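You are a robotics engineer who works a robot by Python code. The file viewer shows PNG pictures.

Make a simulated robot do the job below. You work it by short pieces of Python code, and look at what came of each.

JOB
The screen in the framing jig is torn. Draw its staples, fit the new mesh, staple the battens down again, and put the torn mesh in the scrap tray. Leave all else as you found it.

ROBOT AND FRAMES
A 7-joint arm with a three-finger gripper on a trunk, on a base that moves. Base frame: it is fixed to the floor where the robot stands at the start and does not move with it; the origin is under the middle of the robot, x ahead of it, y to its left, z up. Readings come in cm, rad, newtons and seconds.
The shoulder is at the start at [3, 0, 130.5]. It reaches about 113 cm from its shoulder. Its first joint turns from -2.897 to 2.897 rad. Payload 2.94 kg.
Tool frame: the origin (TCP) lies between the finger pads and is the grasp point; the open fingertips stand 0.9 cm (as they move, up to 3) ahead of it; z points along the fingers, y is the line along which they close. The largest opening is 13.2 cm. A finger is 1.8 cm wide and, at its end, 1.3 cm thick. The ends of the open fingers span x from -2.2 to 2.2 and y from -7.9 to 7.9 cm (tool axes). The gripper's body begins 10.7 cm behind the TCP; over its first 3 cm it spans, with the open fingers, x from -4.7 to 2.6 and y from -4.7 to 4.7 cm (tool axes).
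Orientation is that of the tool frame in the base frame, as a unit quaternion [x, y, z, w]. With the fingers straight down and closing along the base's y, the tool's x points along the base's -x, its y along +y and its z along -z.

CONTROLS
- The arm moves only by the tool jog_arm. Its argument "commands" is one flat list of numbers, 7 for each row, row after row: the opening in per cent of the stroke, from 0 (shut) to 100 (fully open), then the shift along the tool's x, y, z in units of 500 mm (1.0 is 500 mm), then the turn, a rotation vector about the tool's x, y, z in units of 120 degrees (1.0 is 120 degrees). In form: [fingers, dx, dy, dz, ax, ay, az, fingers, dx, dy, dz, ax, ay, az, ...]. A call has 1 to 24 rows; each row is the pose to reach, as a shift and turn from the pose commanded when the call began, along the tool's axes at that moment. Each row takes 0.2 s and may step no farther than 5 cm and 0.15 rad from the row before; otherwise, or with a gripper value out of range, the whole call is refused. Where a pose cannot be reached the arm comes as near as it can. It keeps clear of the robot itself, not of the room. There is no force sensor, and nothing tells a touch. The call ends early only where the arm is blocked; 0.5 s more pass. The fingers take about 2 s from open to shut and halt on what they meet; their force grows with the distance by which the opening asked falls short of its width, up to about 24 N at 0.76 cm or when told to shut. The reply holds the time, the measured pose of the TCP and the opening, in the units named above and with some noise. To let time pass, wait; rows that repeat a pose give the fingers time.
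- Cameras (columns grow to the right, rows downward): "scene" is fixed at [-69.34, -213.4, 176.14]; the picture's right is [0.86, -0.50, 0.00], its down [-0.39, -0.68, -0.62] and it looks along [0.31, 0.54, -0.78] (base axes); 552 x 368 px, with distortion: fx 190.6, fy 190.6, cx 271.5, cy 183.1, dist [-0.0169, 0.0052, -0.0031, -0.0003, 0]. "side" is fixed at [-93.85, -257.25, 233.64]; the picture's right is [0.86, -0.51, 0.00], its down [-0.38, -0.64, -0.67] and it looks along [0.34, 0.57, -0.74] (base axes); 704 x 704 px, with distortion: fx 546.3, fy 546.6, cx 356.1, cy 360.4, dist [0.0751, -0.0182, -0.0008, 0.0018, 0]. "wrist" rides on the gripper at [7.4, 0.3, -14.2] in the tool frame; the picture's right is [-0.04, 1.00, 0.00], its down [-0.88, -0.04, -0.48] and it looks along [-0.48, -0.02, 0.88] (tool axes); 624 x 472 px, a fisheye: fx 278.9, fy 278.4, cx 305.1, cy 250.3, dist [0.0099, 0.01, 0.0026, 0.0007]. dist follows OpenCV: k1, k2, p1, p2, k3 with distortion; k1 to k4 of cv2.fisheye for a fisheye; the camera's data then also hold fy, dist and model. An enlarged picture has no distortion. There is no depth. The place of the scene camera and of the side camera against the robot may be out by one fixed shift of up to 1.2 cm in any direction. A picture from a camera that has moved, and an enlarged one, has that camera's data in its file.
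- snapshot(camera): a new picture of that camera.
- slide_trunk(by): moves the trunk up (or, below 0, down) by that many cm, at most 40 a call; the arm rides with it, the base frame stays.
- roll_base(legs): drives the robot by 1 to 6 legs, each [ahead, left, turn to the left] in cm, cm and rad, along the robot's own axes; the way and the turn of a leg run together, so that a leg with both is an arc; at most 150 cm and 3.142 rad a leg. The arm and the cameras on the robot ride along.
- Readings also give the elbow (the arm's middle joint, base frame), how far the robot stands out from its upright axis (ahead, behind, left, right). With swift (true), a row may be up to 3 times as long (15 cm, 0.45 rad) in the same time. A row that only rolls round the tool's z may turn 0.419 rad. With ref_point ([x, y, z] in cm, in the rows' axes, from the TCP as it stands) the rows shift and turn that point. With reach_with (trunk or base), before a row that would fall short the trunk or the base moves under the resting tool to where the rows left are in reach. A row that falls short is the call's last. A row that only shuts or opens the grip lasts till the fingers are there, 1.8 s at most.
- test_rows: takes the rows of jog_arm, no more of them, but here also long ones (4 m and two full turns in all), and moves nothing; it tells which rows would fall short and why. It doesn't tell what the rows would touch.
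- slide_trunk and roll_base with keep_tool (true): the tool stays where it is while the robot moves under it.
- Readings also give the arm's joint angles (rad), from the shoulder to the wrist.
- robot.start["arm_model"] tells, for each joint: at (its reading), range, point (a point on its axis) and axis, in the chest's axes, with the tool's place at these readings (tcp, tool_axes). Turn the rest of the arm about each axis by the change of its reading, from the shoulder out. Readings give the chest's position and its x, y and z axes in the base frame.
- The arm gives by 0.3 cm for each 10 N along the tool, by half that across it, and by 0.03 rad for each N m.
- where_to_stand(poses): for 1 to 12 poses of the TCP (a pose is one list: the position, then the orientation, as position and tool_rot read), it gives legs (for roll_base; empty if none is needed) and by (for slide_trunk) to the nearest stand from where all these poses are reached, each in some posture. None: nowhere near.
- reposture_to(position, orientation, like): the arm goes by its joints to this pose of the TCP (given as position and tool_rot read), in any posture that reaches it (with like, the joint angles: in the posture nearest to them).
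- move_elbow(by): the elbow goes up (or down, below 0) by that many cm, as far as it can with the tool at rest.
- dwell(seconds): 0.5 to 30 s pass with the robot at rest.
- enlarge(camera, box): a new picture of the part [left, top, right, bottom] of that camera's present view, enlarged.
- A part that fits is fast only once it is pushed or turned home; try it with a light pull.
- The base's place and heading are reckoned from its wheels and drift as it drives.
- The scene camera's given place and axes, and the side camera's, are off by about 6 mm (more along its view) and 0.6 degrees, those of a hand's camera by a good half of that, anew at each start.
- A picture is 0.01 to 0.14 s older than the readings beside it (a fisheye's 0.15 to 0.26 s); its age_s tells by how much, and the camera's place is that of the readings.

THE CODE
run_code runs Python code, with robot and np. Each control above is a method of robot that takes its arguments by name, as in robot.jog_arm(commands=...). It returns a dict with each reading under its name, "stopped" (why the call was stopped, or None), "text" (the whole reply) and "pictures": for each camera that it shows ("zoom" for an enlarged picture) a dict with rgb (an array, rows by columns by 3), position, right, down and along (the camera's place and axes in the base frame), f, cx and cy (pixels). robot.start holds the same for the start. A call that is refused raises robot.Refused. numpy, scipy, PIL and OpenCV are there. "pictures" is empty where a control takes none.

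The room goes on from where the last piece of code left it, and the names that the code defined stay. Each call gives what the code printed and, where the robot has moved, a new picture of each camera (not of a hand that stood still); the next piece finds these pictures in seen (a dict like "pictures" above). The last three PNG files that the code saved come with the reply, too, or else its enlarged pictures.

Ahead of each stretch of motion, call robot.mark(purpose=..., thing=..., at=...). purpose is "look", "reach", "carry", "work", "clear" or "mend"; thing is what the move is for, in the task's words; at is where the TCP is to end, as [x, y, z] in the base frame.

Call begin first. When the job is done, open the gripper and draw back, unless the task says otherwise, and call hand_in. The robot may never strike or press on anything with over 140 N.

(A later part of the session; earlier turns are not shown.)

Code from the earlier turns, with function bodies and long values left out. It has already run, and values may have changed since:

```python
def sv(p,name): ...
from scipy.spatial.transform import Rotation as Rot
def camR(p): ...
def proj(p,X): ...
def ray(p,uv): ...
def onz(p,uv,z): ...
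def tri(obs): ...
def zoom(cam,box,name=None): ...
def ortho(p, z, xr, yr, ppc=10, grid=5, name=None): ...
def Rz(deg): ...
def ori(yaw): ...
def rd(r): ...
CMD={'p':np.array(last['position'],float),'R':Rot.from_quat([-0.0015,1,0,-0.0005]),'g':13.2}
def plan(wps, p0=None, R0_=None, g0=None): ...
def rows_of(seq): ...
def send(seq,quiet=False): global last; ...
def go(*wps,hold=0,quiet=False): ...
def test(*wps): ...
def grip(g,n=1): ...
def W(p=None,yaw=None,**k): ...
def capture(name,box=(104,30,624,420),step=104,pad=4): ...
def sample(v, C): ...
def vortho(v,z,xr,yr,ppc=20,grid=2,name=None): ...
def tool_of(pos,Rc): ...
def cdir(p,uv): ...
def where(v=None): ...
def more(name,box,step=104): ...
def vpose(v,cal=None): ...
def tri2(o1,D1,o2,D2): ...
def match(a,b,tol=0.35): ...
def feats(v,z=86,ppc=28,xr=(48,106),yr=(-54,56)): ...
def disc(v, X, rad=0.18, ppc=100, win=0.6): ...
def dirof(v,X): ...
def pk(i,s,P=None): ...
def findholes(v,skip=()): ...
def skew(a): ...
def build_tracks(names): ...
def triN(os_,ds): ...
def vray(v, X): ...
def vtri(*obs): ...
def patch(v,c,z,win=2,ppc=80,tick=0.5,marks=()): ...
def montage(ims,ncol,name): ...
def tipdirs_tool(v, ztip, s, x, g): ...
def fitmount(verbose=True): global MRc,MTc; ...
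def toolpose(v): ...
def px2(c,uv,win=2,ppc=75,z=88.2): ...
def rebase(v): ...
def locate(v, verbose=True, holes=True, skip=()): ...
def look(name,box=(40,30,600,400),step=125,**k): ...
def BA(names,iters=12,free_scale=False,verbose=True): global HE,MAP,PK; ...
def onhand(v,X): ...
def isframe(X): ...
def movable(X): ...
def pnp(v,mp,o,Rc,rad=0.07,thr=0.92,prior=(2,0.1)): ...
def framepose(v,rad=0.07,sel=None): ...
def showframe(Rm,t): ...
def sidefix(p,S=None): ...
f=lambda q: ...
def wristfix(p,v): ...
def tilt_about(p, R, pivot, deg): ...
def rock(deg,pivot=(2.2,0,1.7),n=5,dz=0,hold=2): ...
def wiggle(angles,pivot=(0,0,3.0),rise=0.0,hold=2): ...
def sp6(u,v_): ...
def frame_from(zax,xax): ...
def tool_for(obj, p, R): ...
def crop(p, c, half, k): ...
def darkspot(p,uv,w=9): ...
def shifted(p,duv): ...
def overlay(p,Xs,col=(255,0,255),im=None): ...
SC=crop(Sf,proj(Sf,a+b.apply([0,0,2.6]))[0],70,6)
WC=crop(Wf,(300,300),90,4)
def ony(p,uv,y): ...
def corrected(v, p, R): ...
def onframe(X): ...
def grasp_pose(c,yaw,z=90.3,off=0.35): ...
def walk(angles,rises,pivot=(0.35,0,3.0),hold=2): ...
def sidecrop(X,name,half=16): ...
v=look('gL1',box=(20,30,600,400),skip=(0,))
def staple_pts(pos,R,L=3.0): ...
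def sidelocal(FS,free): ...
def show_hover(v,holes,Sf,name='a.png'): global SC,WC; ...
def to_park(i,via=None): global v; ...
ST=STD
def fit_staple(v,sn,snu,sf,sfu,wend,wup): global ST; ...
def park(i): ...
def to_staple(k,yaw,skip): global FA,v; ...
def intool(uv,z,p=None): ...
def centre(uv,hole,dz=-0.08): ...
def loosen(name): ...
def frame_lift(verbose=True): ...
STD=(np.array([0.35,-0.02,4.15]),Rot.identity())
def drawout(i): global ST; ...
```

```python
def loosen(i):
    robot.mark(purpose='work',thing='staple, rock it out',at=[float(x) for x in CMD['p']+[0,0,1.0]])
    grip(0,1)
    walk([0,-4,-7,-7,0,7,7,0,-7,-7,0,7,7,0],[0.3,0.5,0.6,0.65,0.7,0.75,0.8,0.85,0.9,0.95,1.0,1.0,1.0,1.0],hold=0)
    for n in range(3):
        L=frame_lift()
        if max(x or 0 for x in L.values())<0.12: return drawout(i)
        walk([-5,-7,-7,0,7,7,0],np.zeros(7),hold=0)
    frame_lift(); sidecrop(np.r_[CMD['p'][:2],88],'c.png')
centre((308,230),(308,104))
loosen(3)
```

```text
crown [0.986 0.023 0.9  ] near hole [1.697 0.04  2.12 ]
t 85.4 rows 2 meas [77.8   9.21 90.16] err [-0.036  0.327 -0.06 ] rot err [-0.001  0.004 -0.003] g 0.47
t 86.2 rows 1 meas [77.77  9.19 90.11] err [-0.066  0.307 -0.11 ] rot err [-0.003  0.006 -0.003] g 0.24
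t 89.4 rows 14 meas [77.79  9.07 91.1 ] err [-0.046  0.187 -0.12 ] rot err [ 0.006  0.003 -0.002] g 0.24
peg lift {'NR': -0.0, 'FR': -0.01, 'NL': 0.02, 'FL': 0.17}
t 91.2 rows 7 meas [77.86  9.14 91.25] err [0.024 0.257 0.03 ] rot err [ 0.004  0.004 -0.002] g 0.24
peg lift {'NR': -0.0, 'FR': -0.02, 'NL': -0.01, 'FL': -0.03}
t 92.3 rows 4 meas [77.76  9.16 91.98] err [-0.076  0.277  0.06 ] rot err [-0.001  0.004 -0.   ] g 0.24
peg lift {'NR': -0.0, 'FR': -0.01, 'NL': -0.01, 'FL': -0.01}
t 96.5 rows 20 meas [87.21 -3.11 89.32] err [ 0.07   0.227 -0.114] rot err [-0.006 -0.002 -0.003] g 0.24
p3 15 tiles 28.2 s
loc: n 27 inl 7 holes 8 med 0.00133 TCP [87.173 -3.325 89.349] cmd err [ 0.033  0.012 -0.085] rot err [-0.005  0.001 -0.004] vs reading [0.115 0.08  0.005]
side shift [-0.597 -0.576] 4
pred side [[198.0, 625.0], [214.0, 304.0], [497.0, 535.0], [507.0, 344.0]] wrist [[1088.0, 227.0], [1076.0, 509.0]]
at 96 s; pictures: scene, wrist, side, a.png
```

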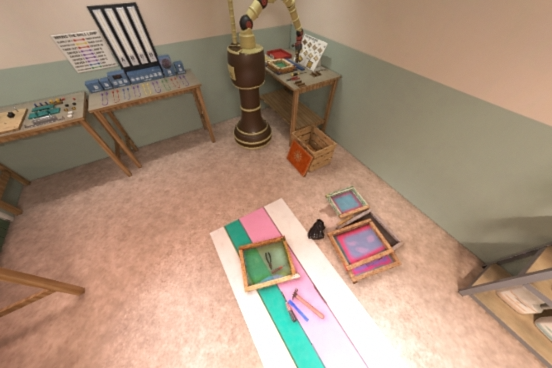

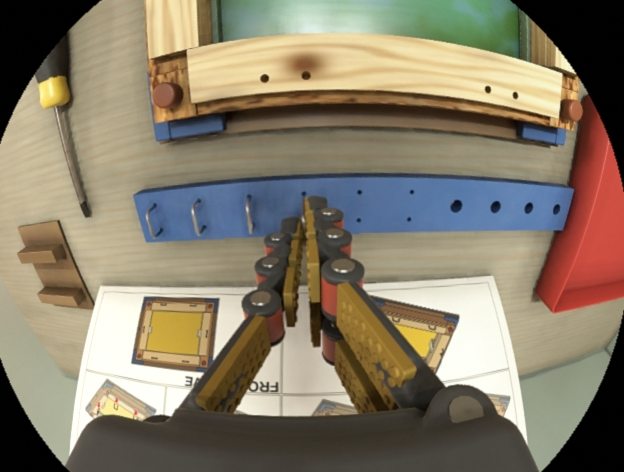

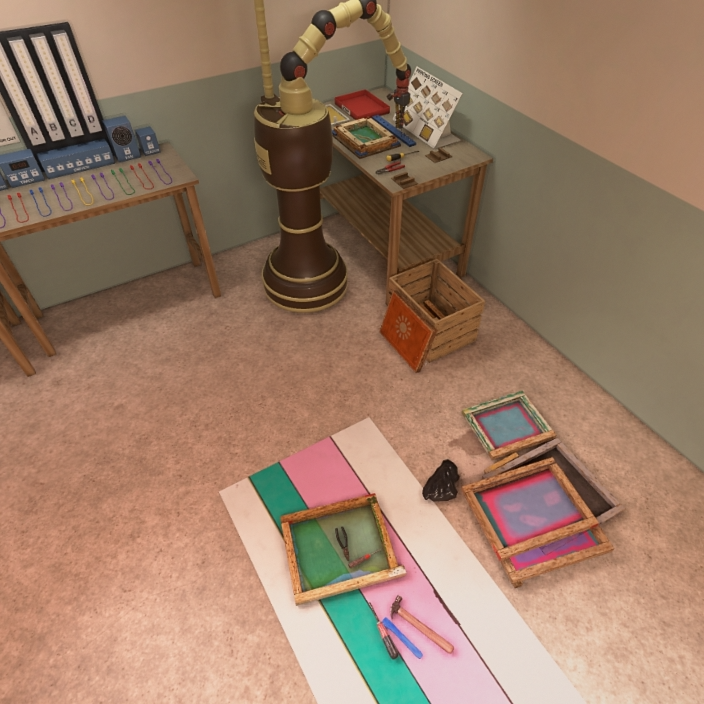

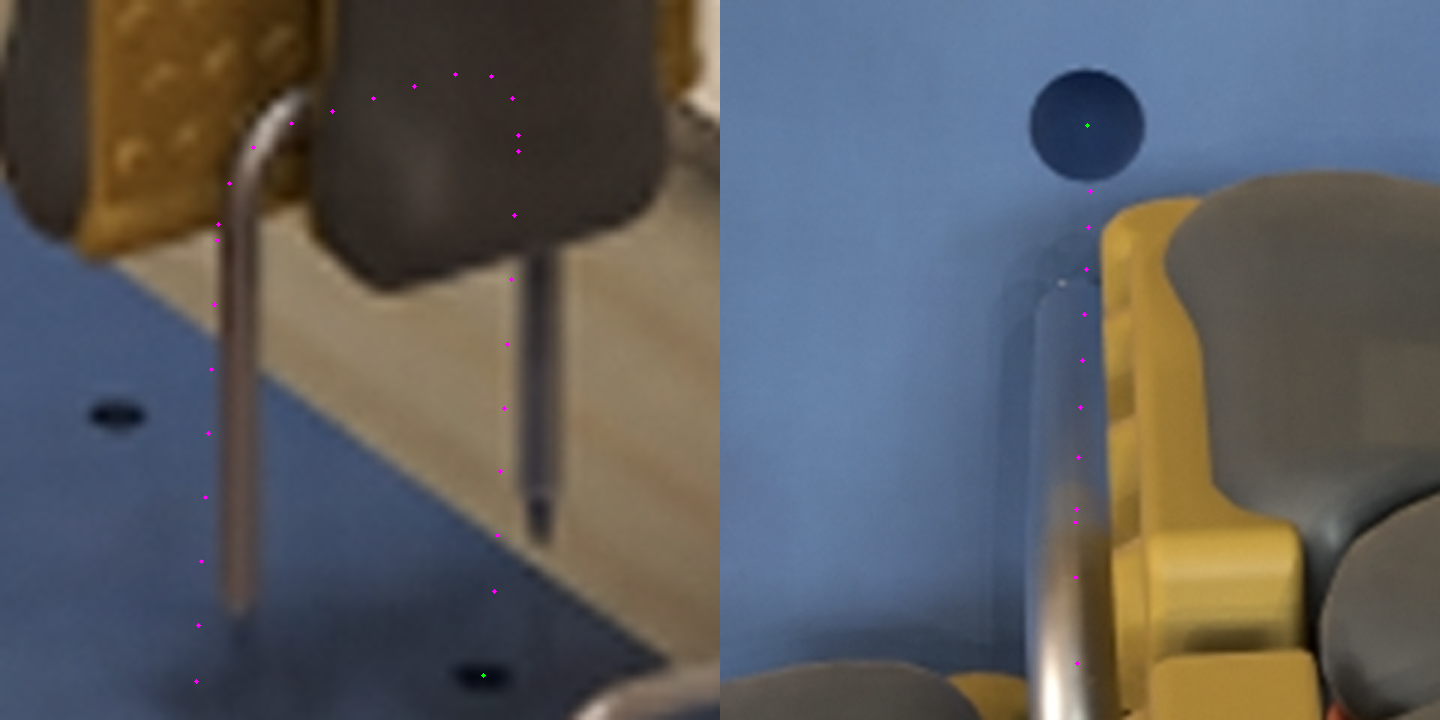

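```python
fit_staple(v,(237,611),(239,270),(540,495),(542,280),(1077,320),(1071,520))
park(3)
```

```text
in hand [ 0.082 -0.065  4.031] [ 0.5   -2.963  0.065] res [ 0.8 -0.5 -0.3 -0.5  0.6  0.7  0.1  0.1 -0.1  0.3  0.2 -0.5 -0.2 -0.5]
world [87.086 -3.411 85.318]
corr [-0.112 -0.022 -0.443]
t 98.3 rows 9 meas [87.05 -3.07 87.41] err [ 0.023  0.29  -0.231] rot err [-0.002 -0.003 -0.003] g 0.24
at 98 s; pictures: scene, wrist, side, b.png, a.png
```

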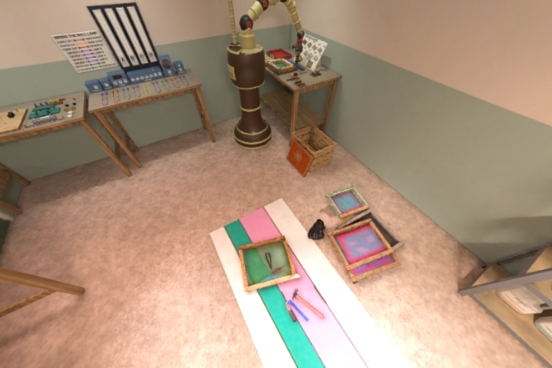

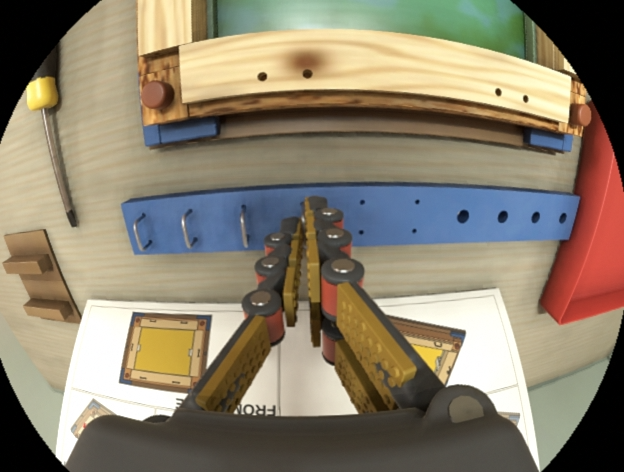

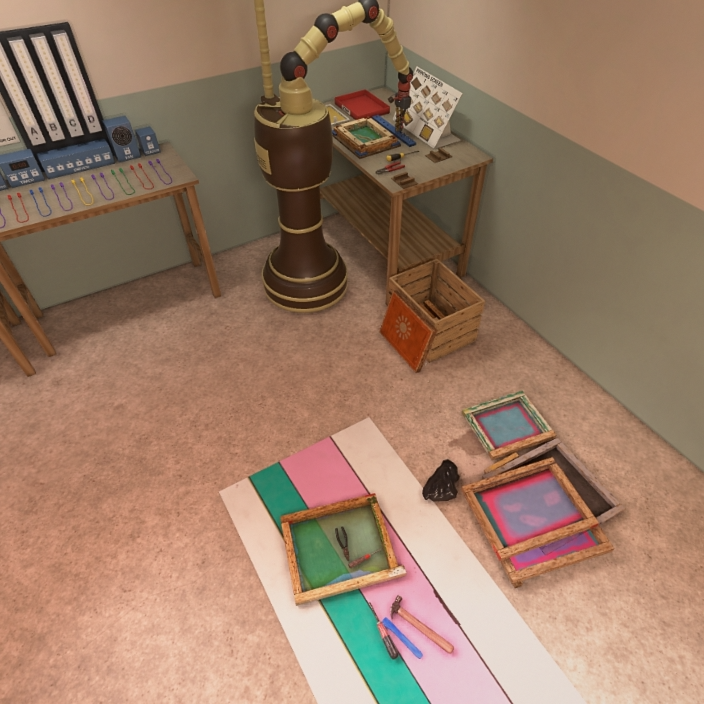

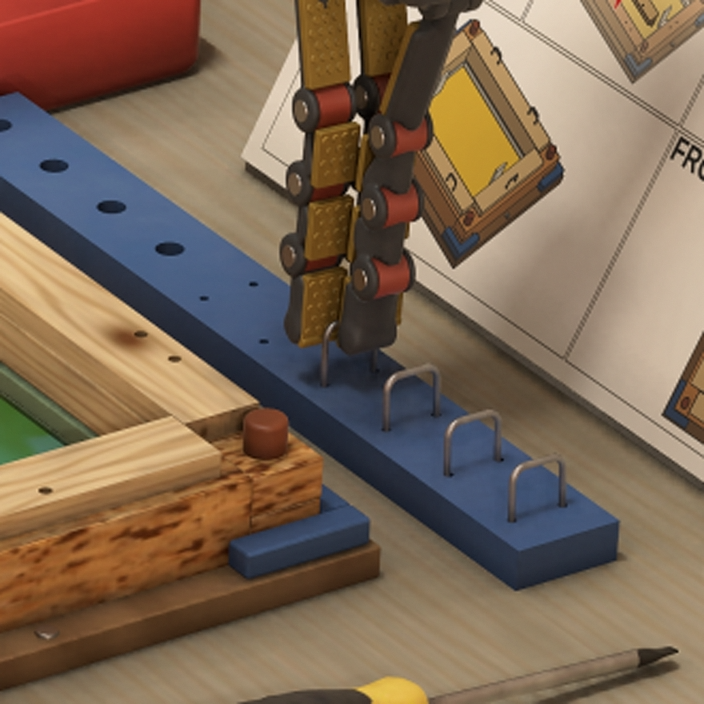

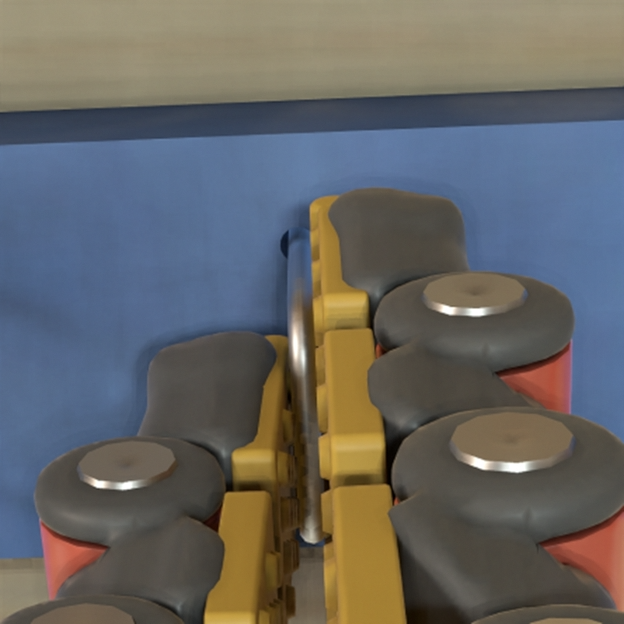

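```python
tf=np.array([0.25,0.12,0])
to_staple('NR',-90,(0,1,2,3))
```

```text
t 99.1 rows 1 meas [86.9  -3.14 87.46] err [-0.127  0.22  -0.181] rot err [-0.002 -0.003 -0.003] g 1.49
t 103.4 rows 21 meas [57.01 -4.03 90.18] err [-0.005  0.309 -0.12 ] rot err [-0.003 -0.    -0.   ] g 1.49
gNR0 15 tiles 25.3 s
loc: n 57 inl 32 holes 5 med 0.00074 TCP [56.937 -4.416 90.284] cmd err [-0.077 -0.076 -0.016] rot err [-0.002  0.001  0.002] vs reading [ 0.108 -0.455  0.112]
at 103 s; pictures: scene, wrist, side, a.png, b.png
```

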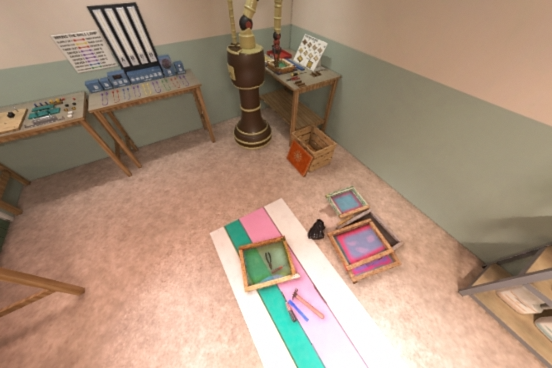

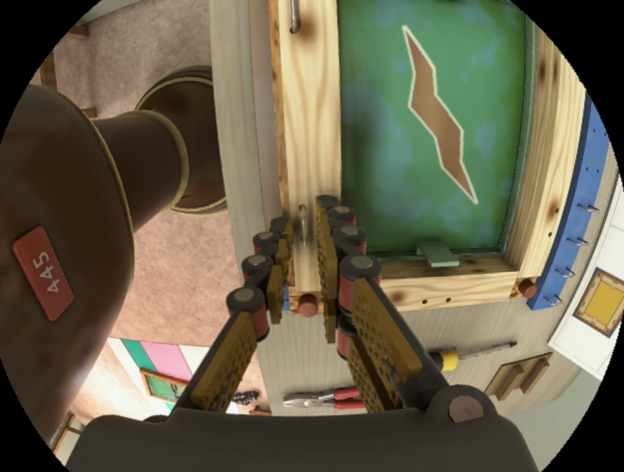

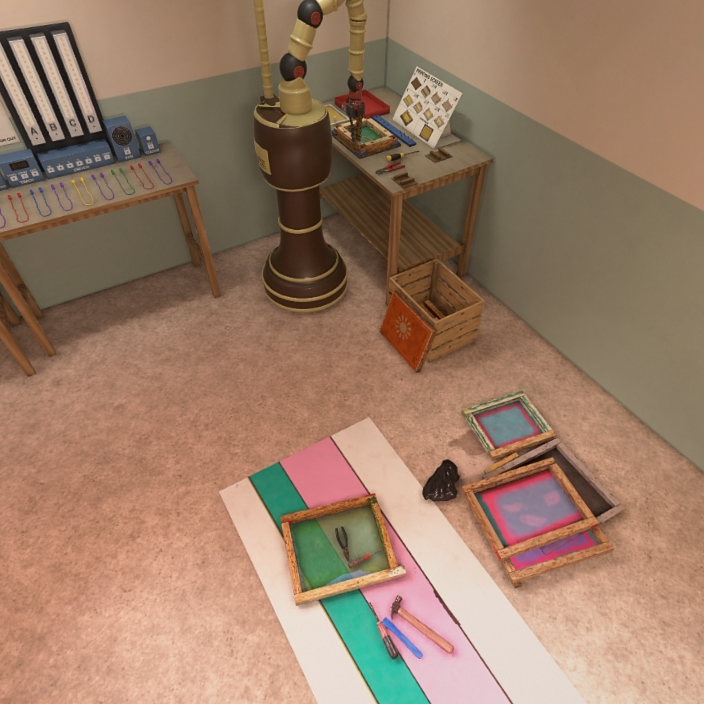

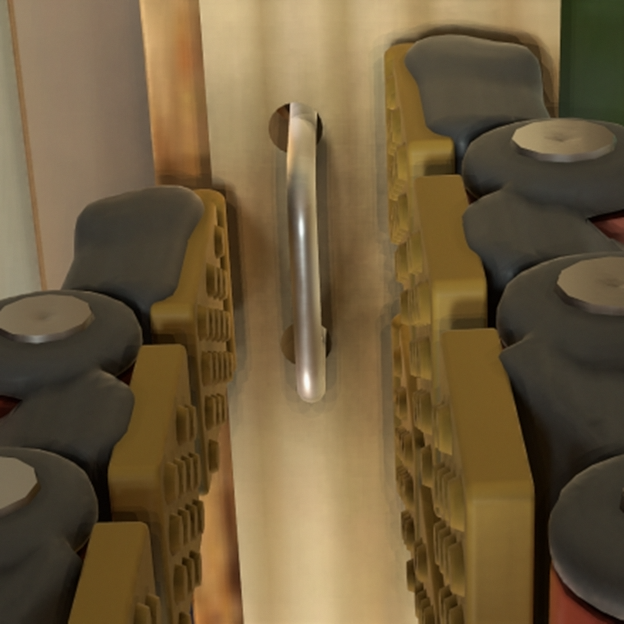

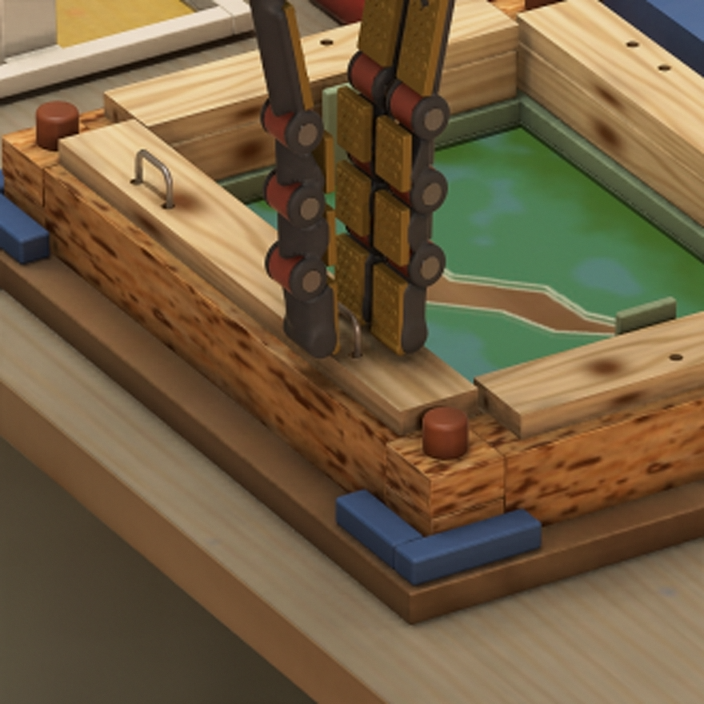

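```python
loosen(4)
```

```text
t 104.4 rows 1 meas [57.03 -4.04 90.13] err [ 0.015  0.299 -0.17 ] rot err [-0.001  0.001 -0.003] g 0.24
t 109.7 rows 14 meas [57.   -4.02 91.28] err [-0.015  0.319 -0.02 ] rot err [-0.003 -0.     0.001] g 0.24
peg lift {'NR': 0.4, 'FR': 0.03, 'NL': 0.14, 'FL': 0.0}
t 112.0 rows 7 meas [56.94 -4.26 91.22] err [-0.075  0.079 -0.08 ] rot err [ 0.001  0.004 -0.003] g 0.24
peg lift {'NR': 0.04, 'FR': 0.01, 'NL': 0.01, 'FL': 0.0}
t 113.8 rows 4 meas [56.94 -4.11 91.84] err [-0.075  0.229 -0.16 ] rot err [-0.004  0.001 -0.002] g 0.24
peg lift {'NR': 0.05, 'FR': 0.01, 'NL': 0.0, 'FL': 0.0}
t 118.9 rows 20 meas [87.11  0.86 89.18] err [-0.008  0.197 -0.254] rot err [-0.004 -0.002  0.001] g 0.24
p4 15 tiles 23.0 s
loc: n 20 inl 3 holes 6 med 0.00146 TCP [87.099  0.698 89.312] cmd err [-0.02   0.035 -0.122] rot err [-0.004 -0.001  0.001] vs reading [-0.02   0.001  0.025]
side shift [-0.533 -0.562] 2
pred side [[199.0, 625.0], [213.0, 306.0], [495.0, 535.0], [504.0, 344.0]] wrist [[1088.0, 227.0], [1076.0, 509.0]]
at 119 s; pictures: scene, wrist, side, a.png
```

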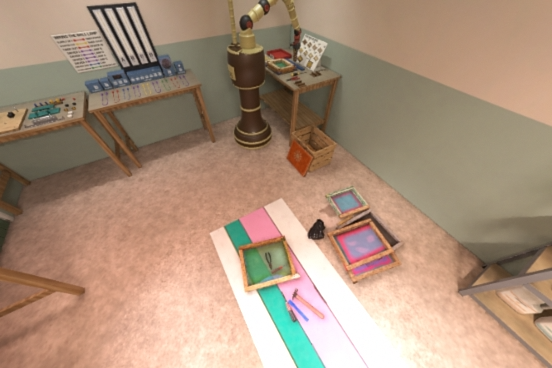

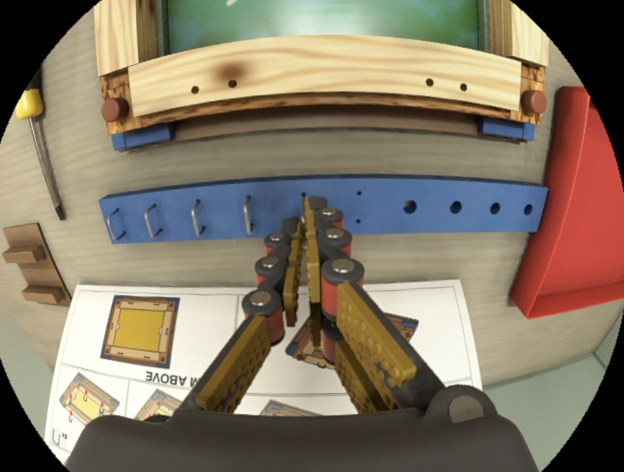

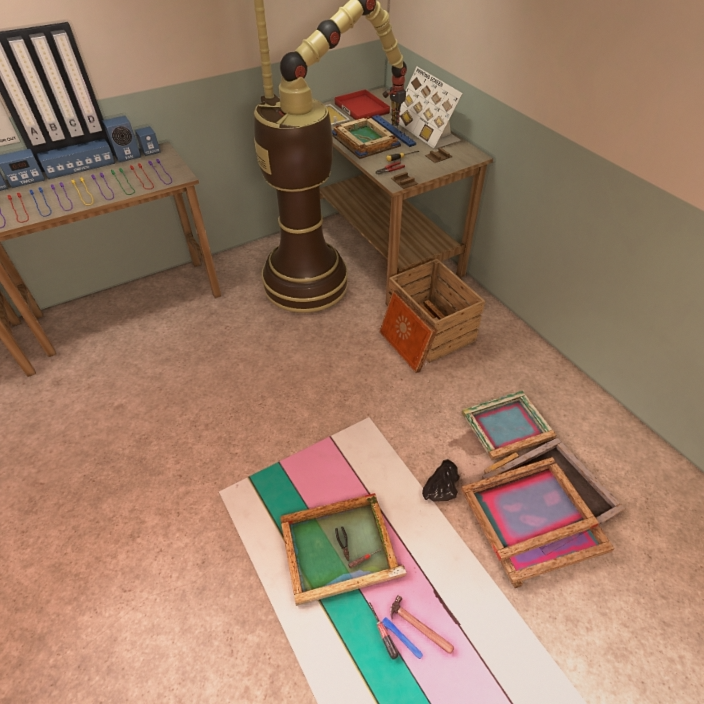

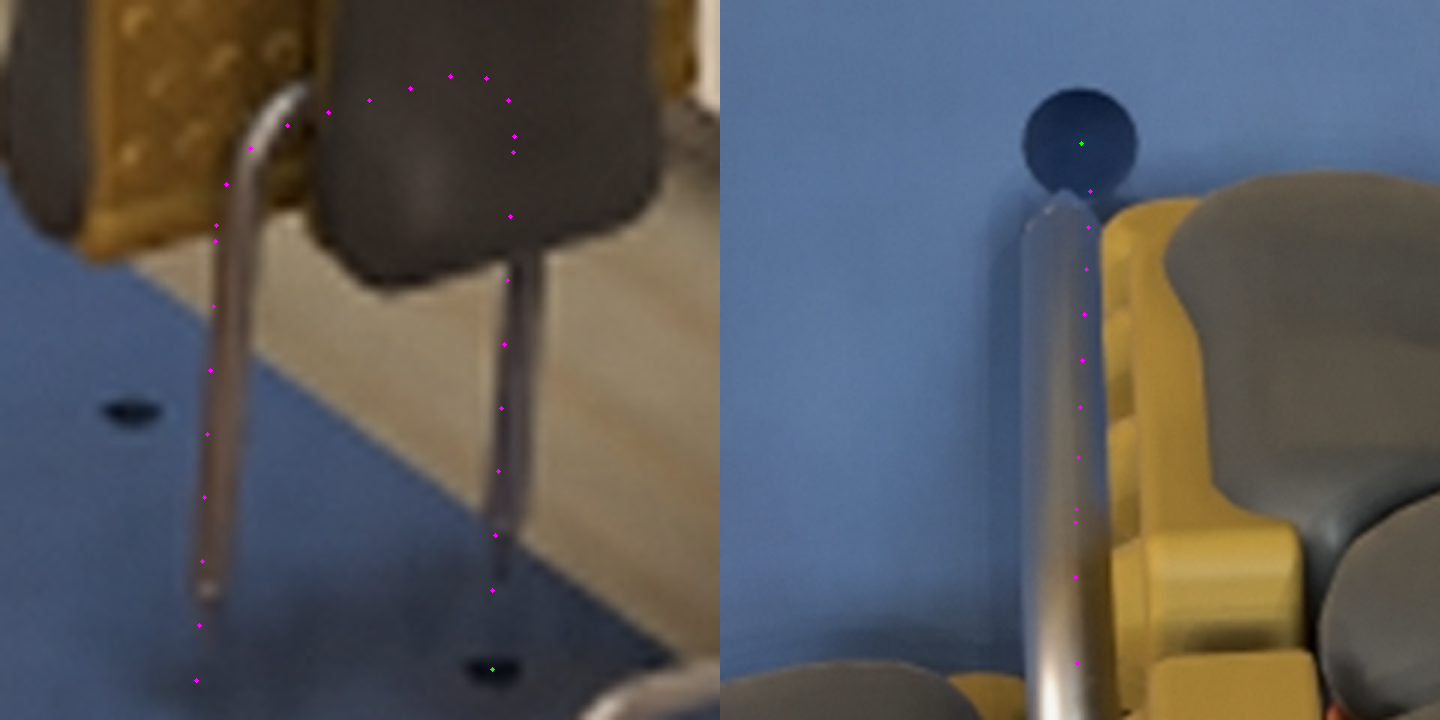

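```python
fit_staple(v,(208,598),(234,270),(503,528),(522,290),(1061,238),(1067,500))
park(4)
```

```text
in hand [ 0.351 -0.099  4.027] [1.315 3.368 0.005] res [-0.2  0.2  0.3 -0.2  0.3 -0.  -0.   1.  -0.1  0.   0.5  0.6 -0.2  0. ]
world [86.752  0.582 85.286]
corr [-0.236 -0.07  -0.387]
t 120.7 rows 9 meas [86.68  0.81 87.48] err [-0.202  0.218 -0.218] rot err [-0.003  0.004  0.002] g 0.24
at 121 s; pictures: scene, wrist, side, b.png, a.png
```

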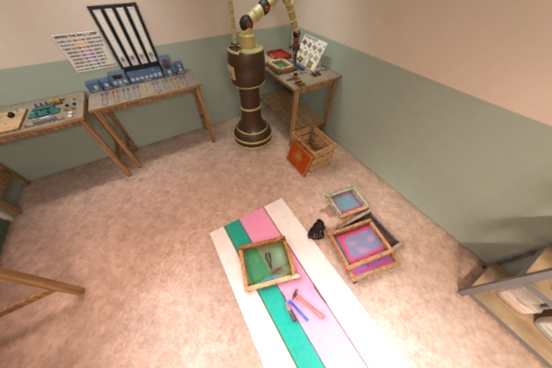

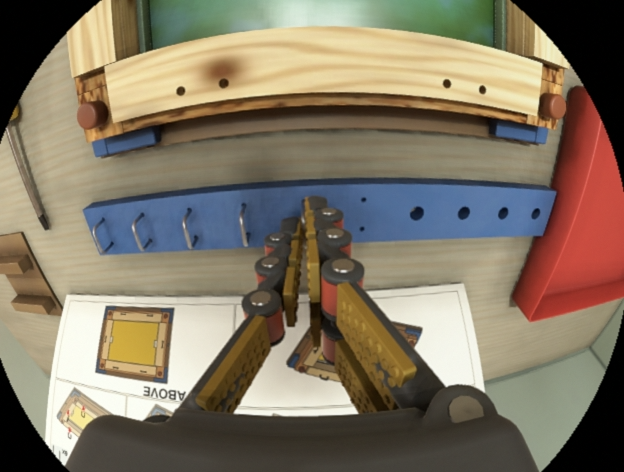

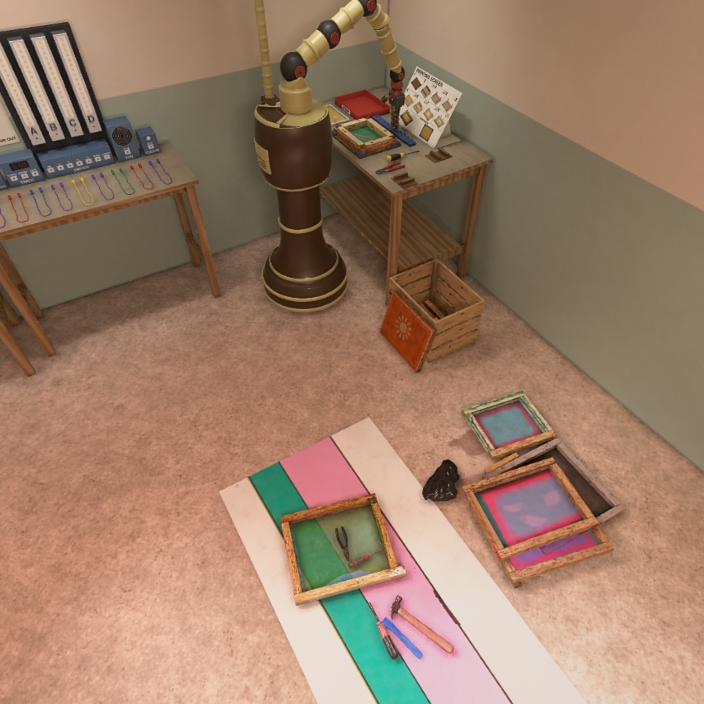

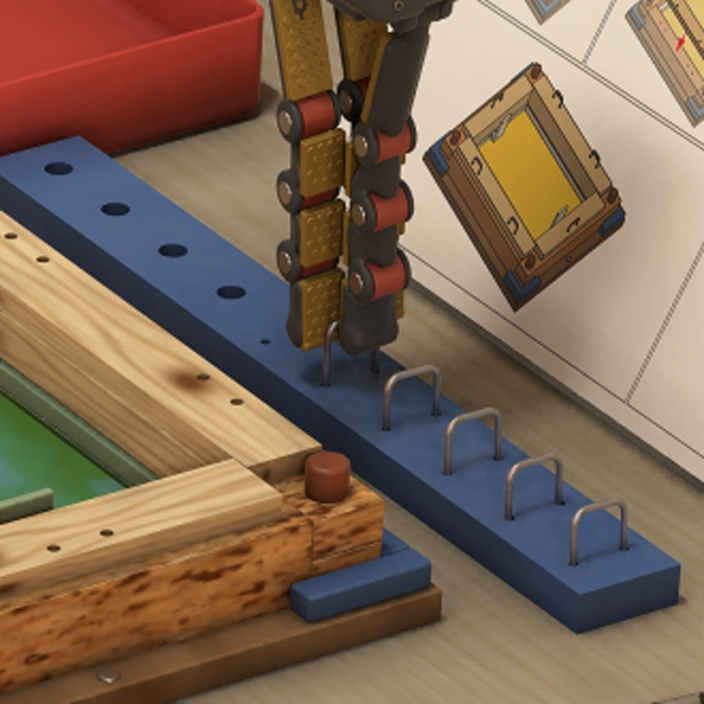

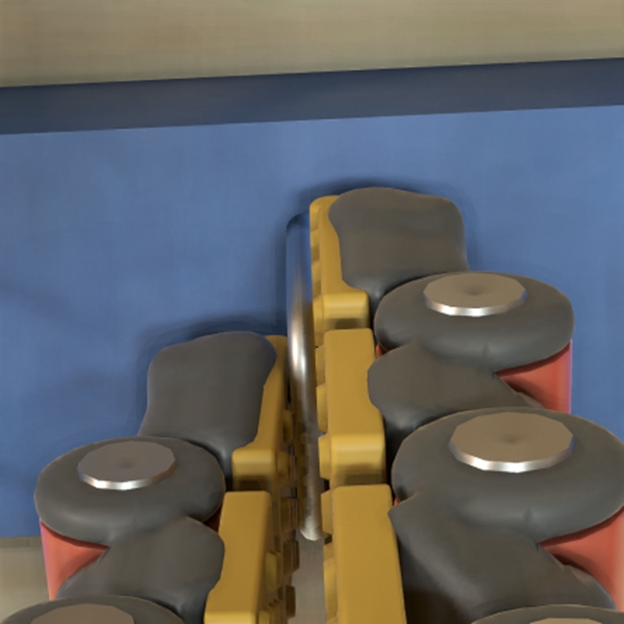

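```python
tf=np.array([0.25,0.2,0])
to_staple('NL',-90,(0,1,2,3,4))
```

```text
t 121.7 rows 1 meas [87.02  0.83 87.49] err [ 0.138  0.238 -0.208] rot err [-0.003  0.004  0.002] g 1.46
t 125.8 rows 20 meas [56.8   8.88 90.12] err [-0.102  0.266 -0.18 ] rot err [-0.003 -0.    -0.   ] g 1.46
gNL0 15 tiles 25.6 s
loc: n 9 inl 5 holes 6 med 0.00018 TCP [56.816  8.556 90.258] cmd err [-0.086 -0.058 -0.042] rot err [-0.002 -0.     0.001] vs reading [ 0.076 -0.286 -0.017]
at 126 s; pictures: scene, wrist, side, a.png, b.png
```

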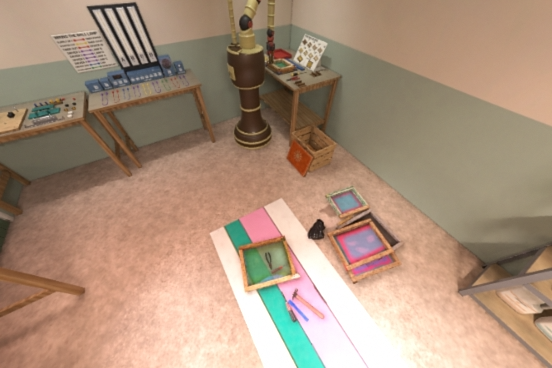

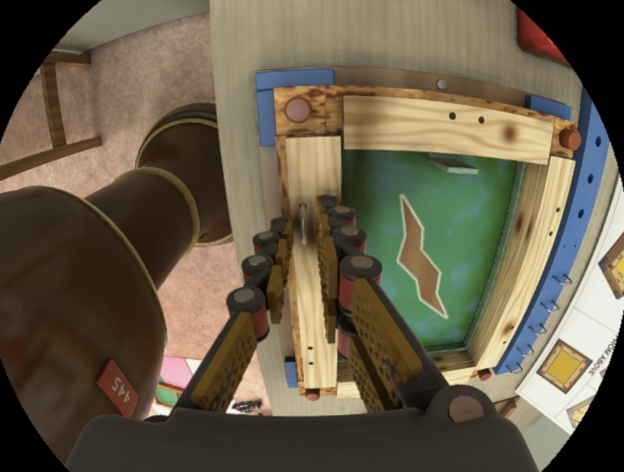

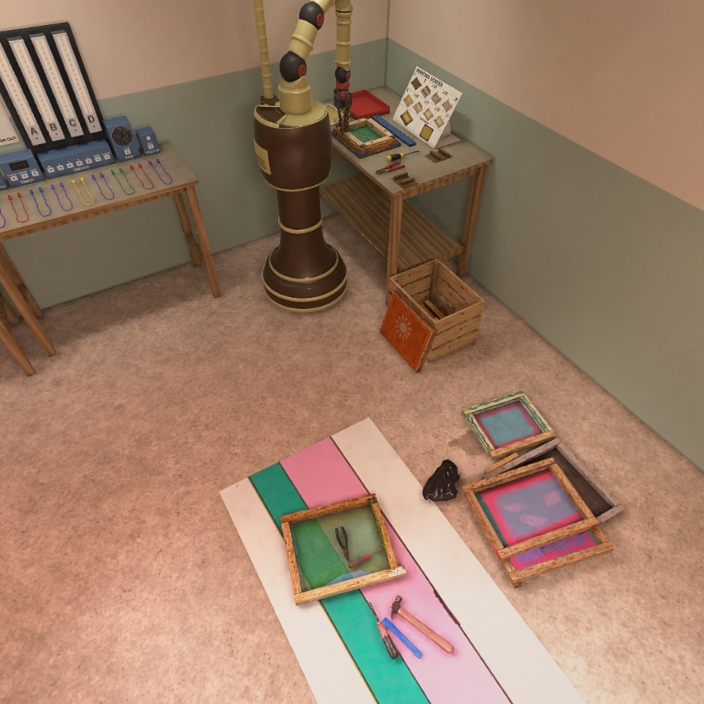

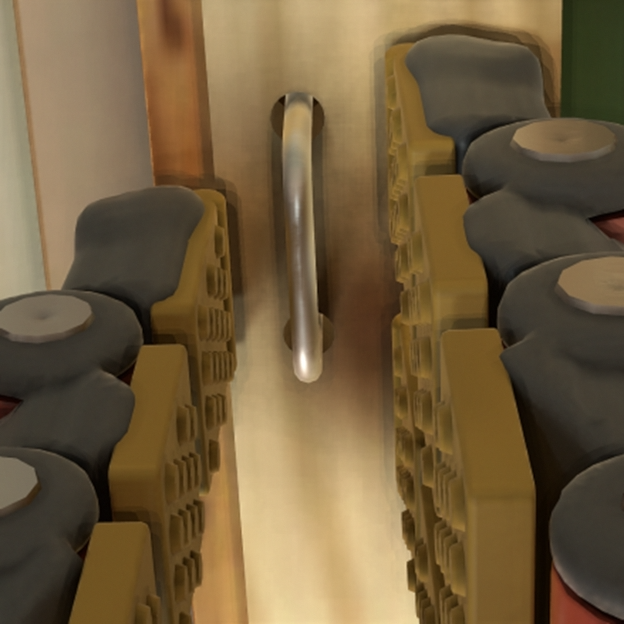

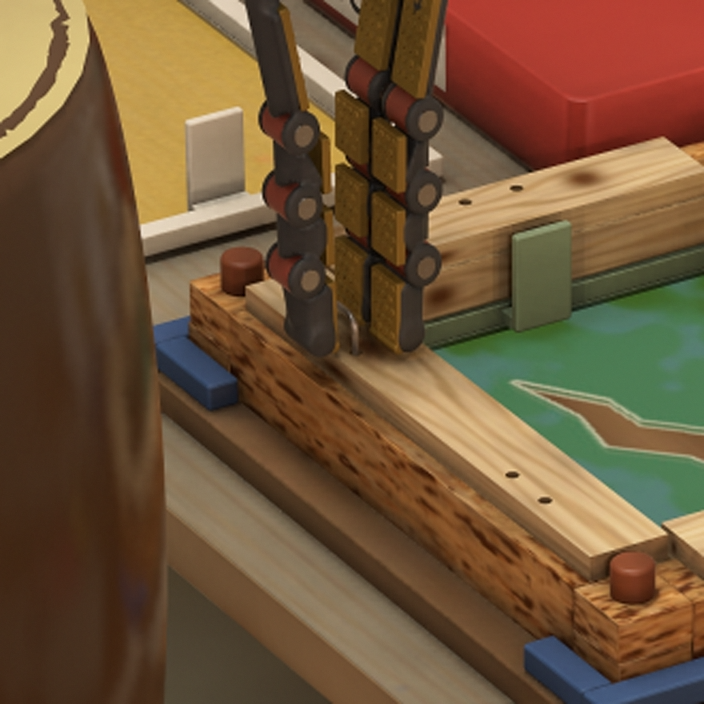

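```python
loosen(5)
```

```text
t 127.0 rows 1 meas [56.85  8.88 90.16] err [-0.052  0.266 -0.14 ] rot err [-0.004  0.001 -0.003] g 0.25
t 132.6 rows 14 meas [56.81  8.99 91.2 ] err [-0.092  0.376 -0.1  ] rot err [ 0.001  0.001 -0.   ] g 0.25
peg lift {'NR': 0.1, 'FR': 0.01, 'NL': 0.27, 'FL': 0.07}
t 135.8 rows 7 meas [56.81  8.9  91.07] err [-0.092  0.286 -0.23 ] rot err [-0.001  0.004 -0.   ] g 0.25
peg lift {'NR': 0.05, 'FR': 0.01, 'NL': 0.02, 'FL': 0.0}
t 137.8 rows 4 meas [56.92  8.78 91.88] err [ 0.018  0.166 -0.12 ] rot err [ 0.001  0.004 -0.   ] g 0.25
peg lift {'NR': 0.07, 'FR': 0.01, 'NL': 0.04, 'FL': 0.0}
t 142.5 rows 20 meas [86.98  4.91 89.35] err [-0.117  0.248 -0.084] rot err [ 0.002  0.    -0.001] g 0.25
p5 15 tiles 27.9 s
loc: n 17 inl 4 holes 4 med 0.00207 TCP [87.124  4.649 89.221] cmd err [ 0.027 -0.013 -0.214] rot err [0.001 0.001 0.001] vs reading [-0.067 -0.107 -0.12 ]
pred side [[200.0, 624.0], [213.0, 306.0], [495.0, 536.0], [504.0, 346.0]] wrist [[1088.0, 227.0], [1076.0, 509.0]]
at 143 s; pictures: scene, wrist, side, a.png
```

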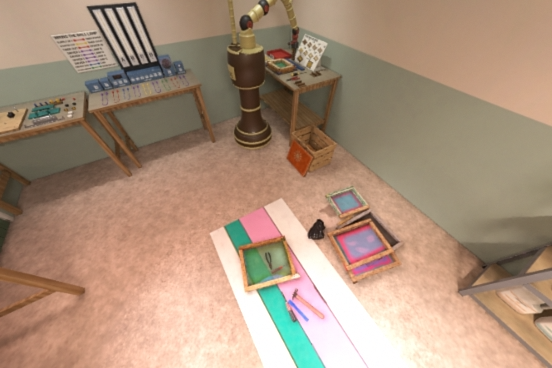

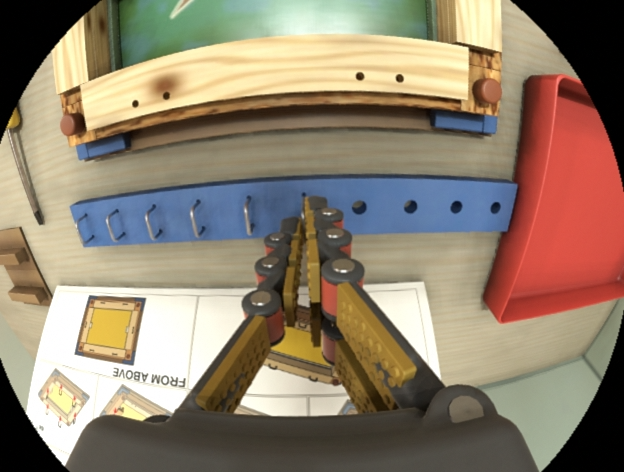

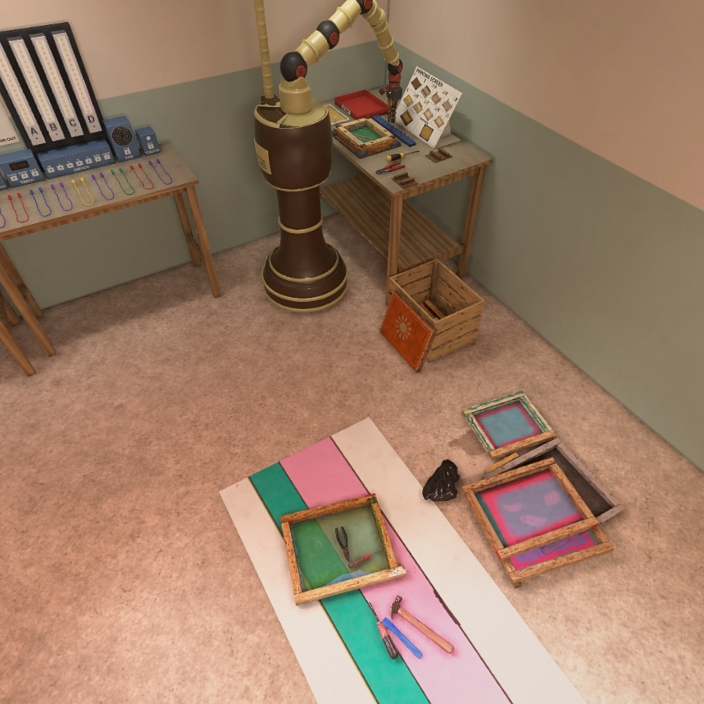

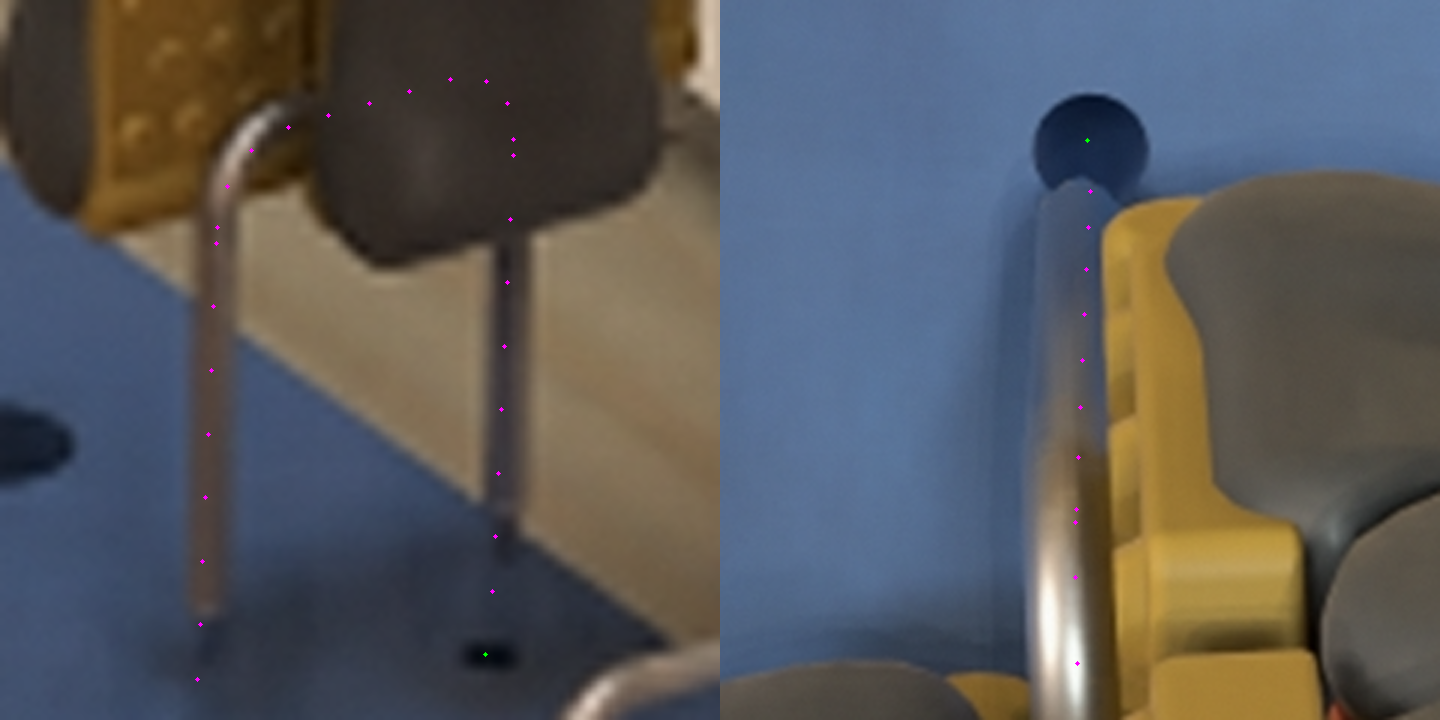

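```python
c=cdir(WC,(1091-720,149)); v['H'][(5,-1)]=(c/np.linalg.norm(c),None,None); locate(v,holes=False)
WC=wristfix(WC,v); print(proj(WC,pk(5,-1))); WC=shifted(WC,np.array([371,149])-proj(WC,pk(5,-1))[0]); SC=shifted(SC,(3,2))
fit_staple(v,(206,610),(216,280),(505,512),(511,270),(1079,222),(1071,480))
park(5)
```

```text
loc: n 17 inl 3 holes 5 med 0.00227 TCP [87.092  4.637 89.239] cmd err [-0.005 -0.025 -0.195] rot err [ 0.001  0.001 -0.001] vs reading [-0.102 -0.107 -0.104]
[[370.407 147.337]]
in hand [ 0.327 -0.052  4.046] [ 0.321 -0.739  0.07 ] res [ 0.   0.2  0.2 -1.1  1.   0.3 -0.2  2.4 -0.1  0.3  0.1 -0.1 -0.2 -0. ]
world [86.762  4.59  85.193]
corr [ 0.014  0.015 -0.313]
t 144.2 rows 8 meas [87.13  4.93 87.62] err [ 0.019  0.253 -0.151] rot err [-0.    -0.004 -0.003] g 0.25
at 144 s; pictures: scene, wrist, side, b.png, a.png
```

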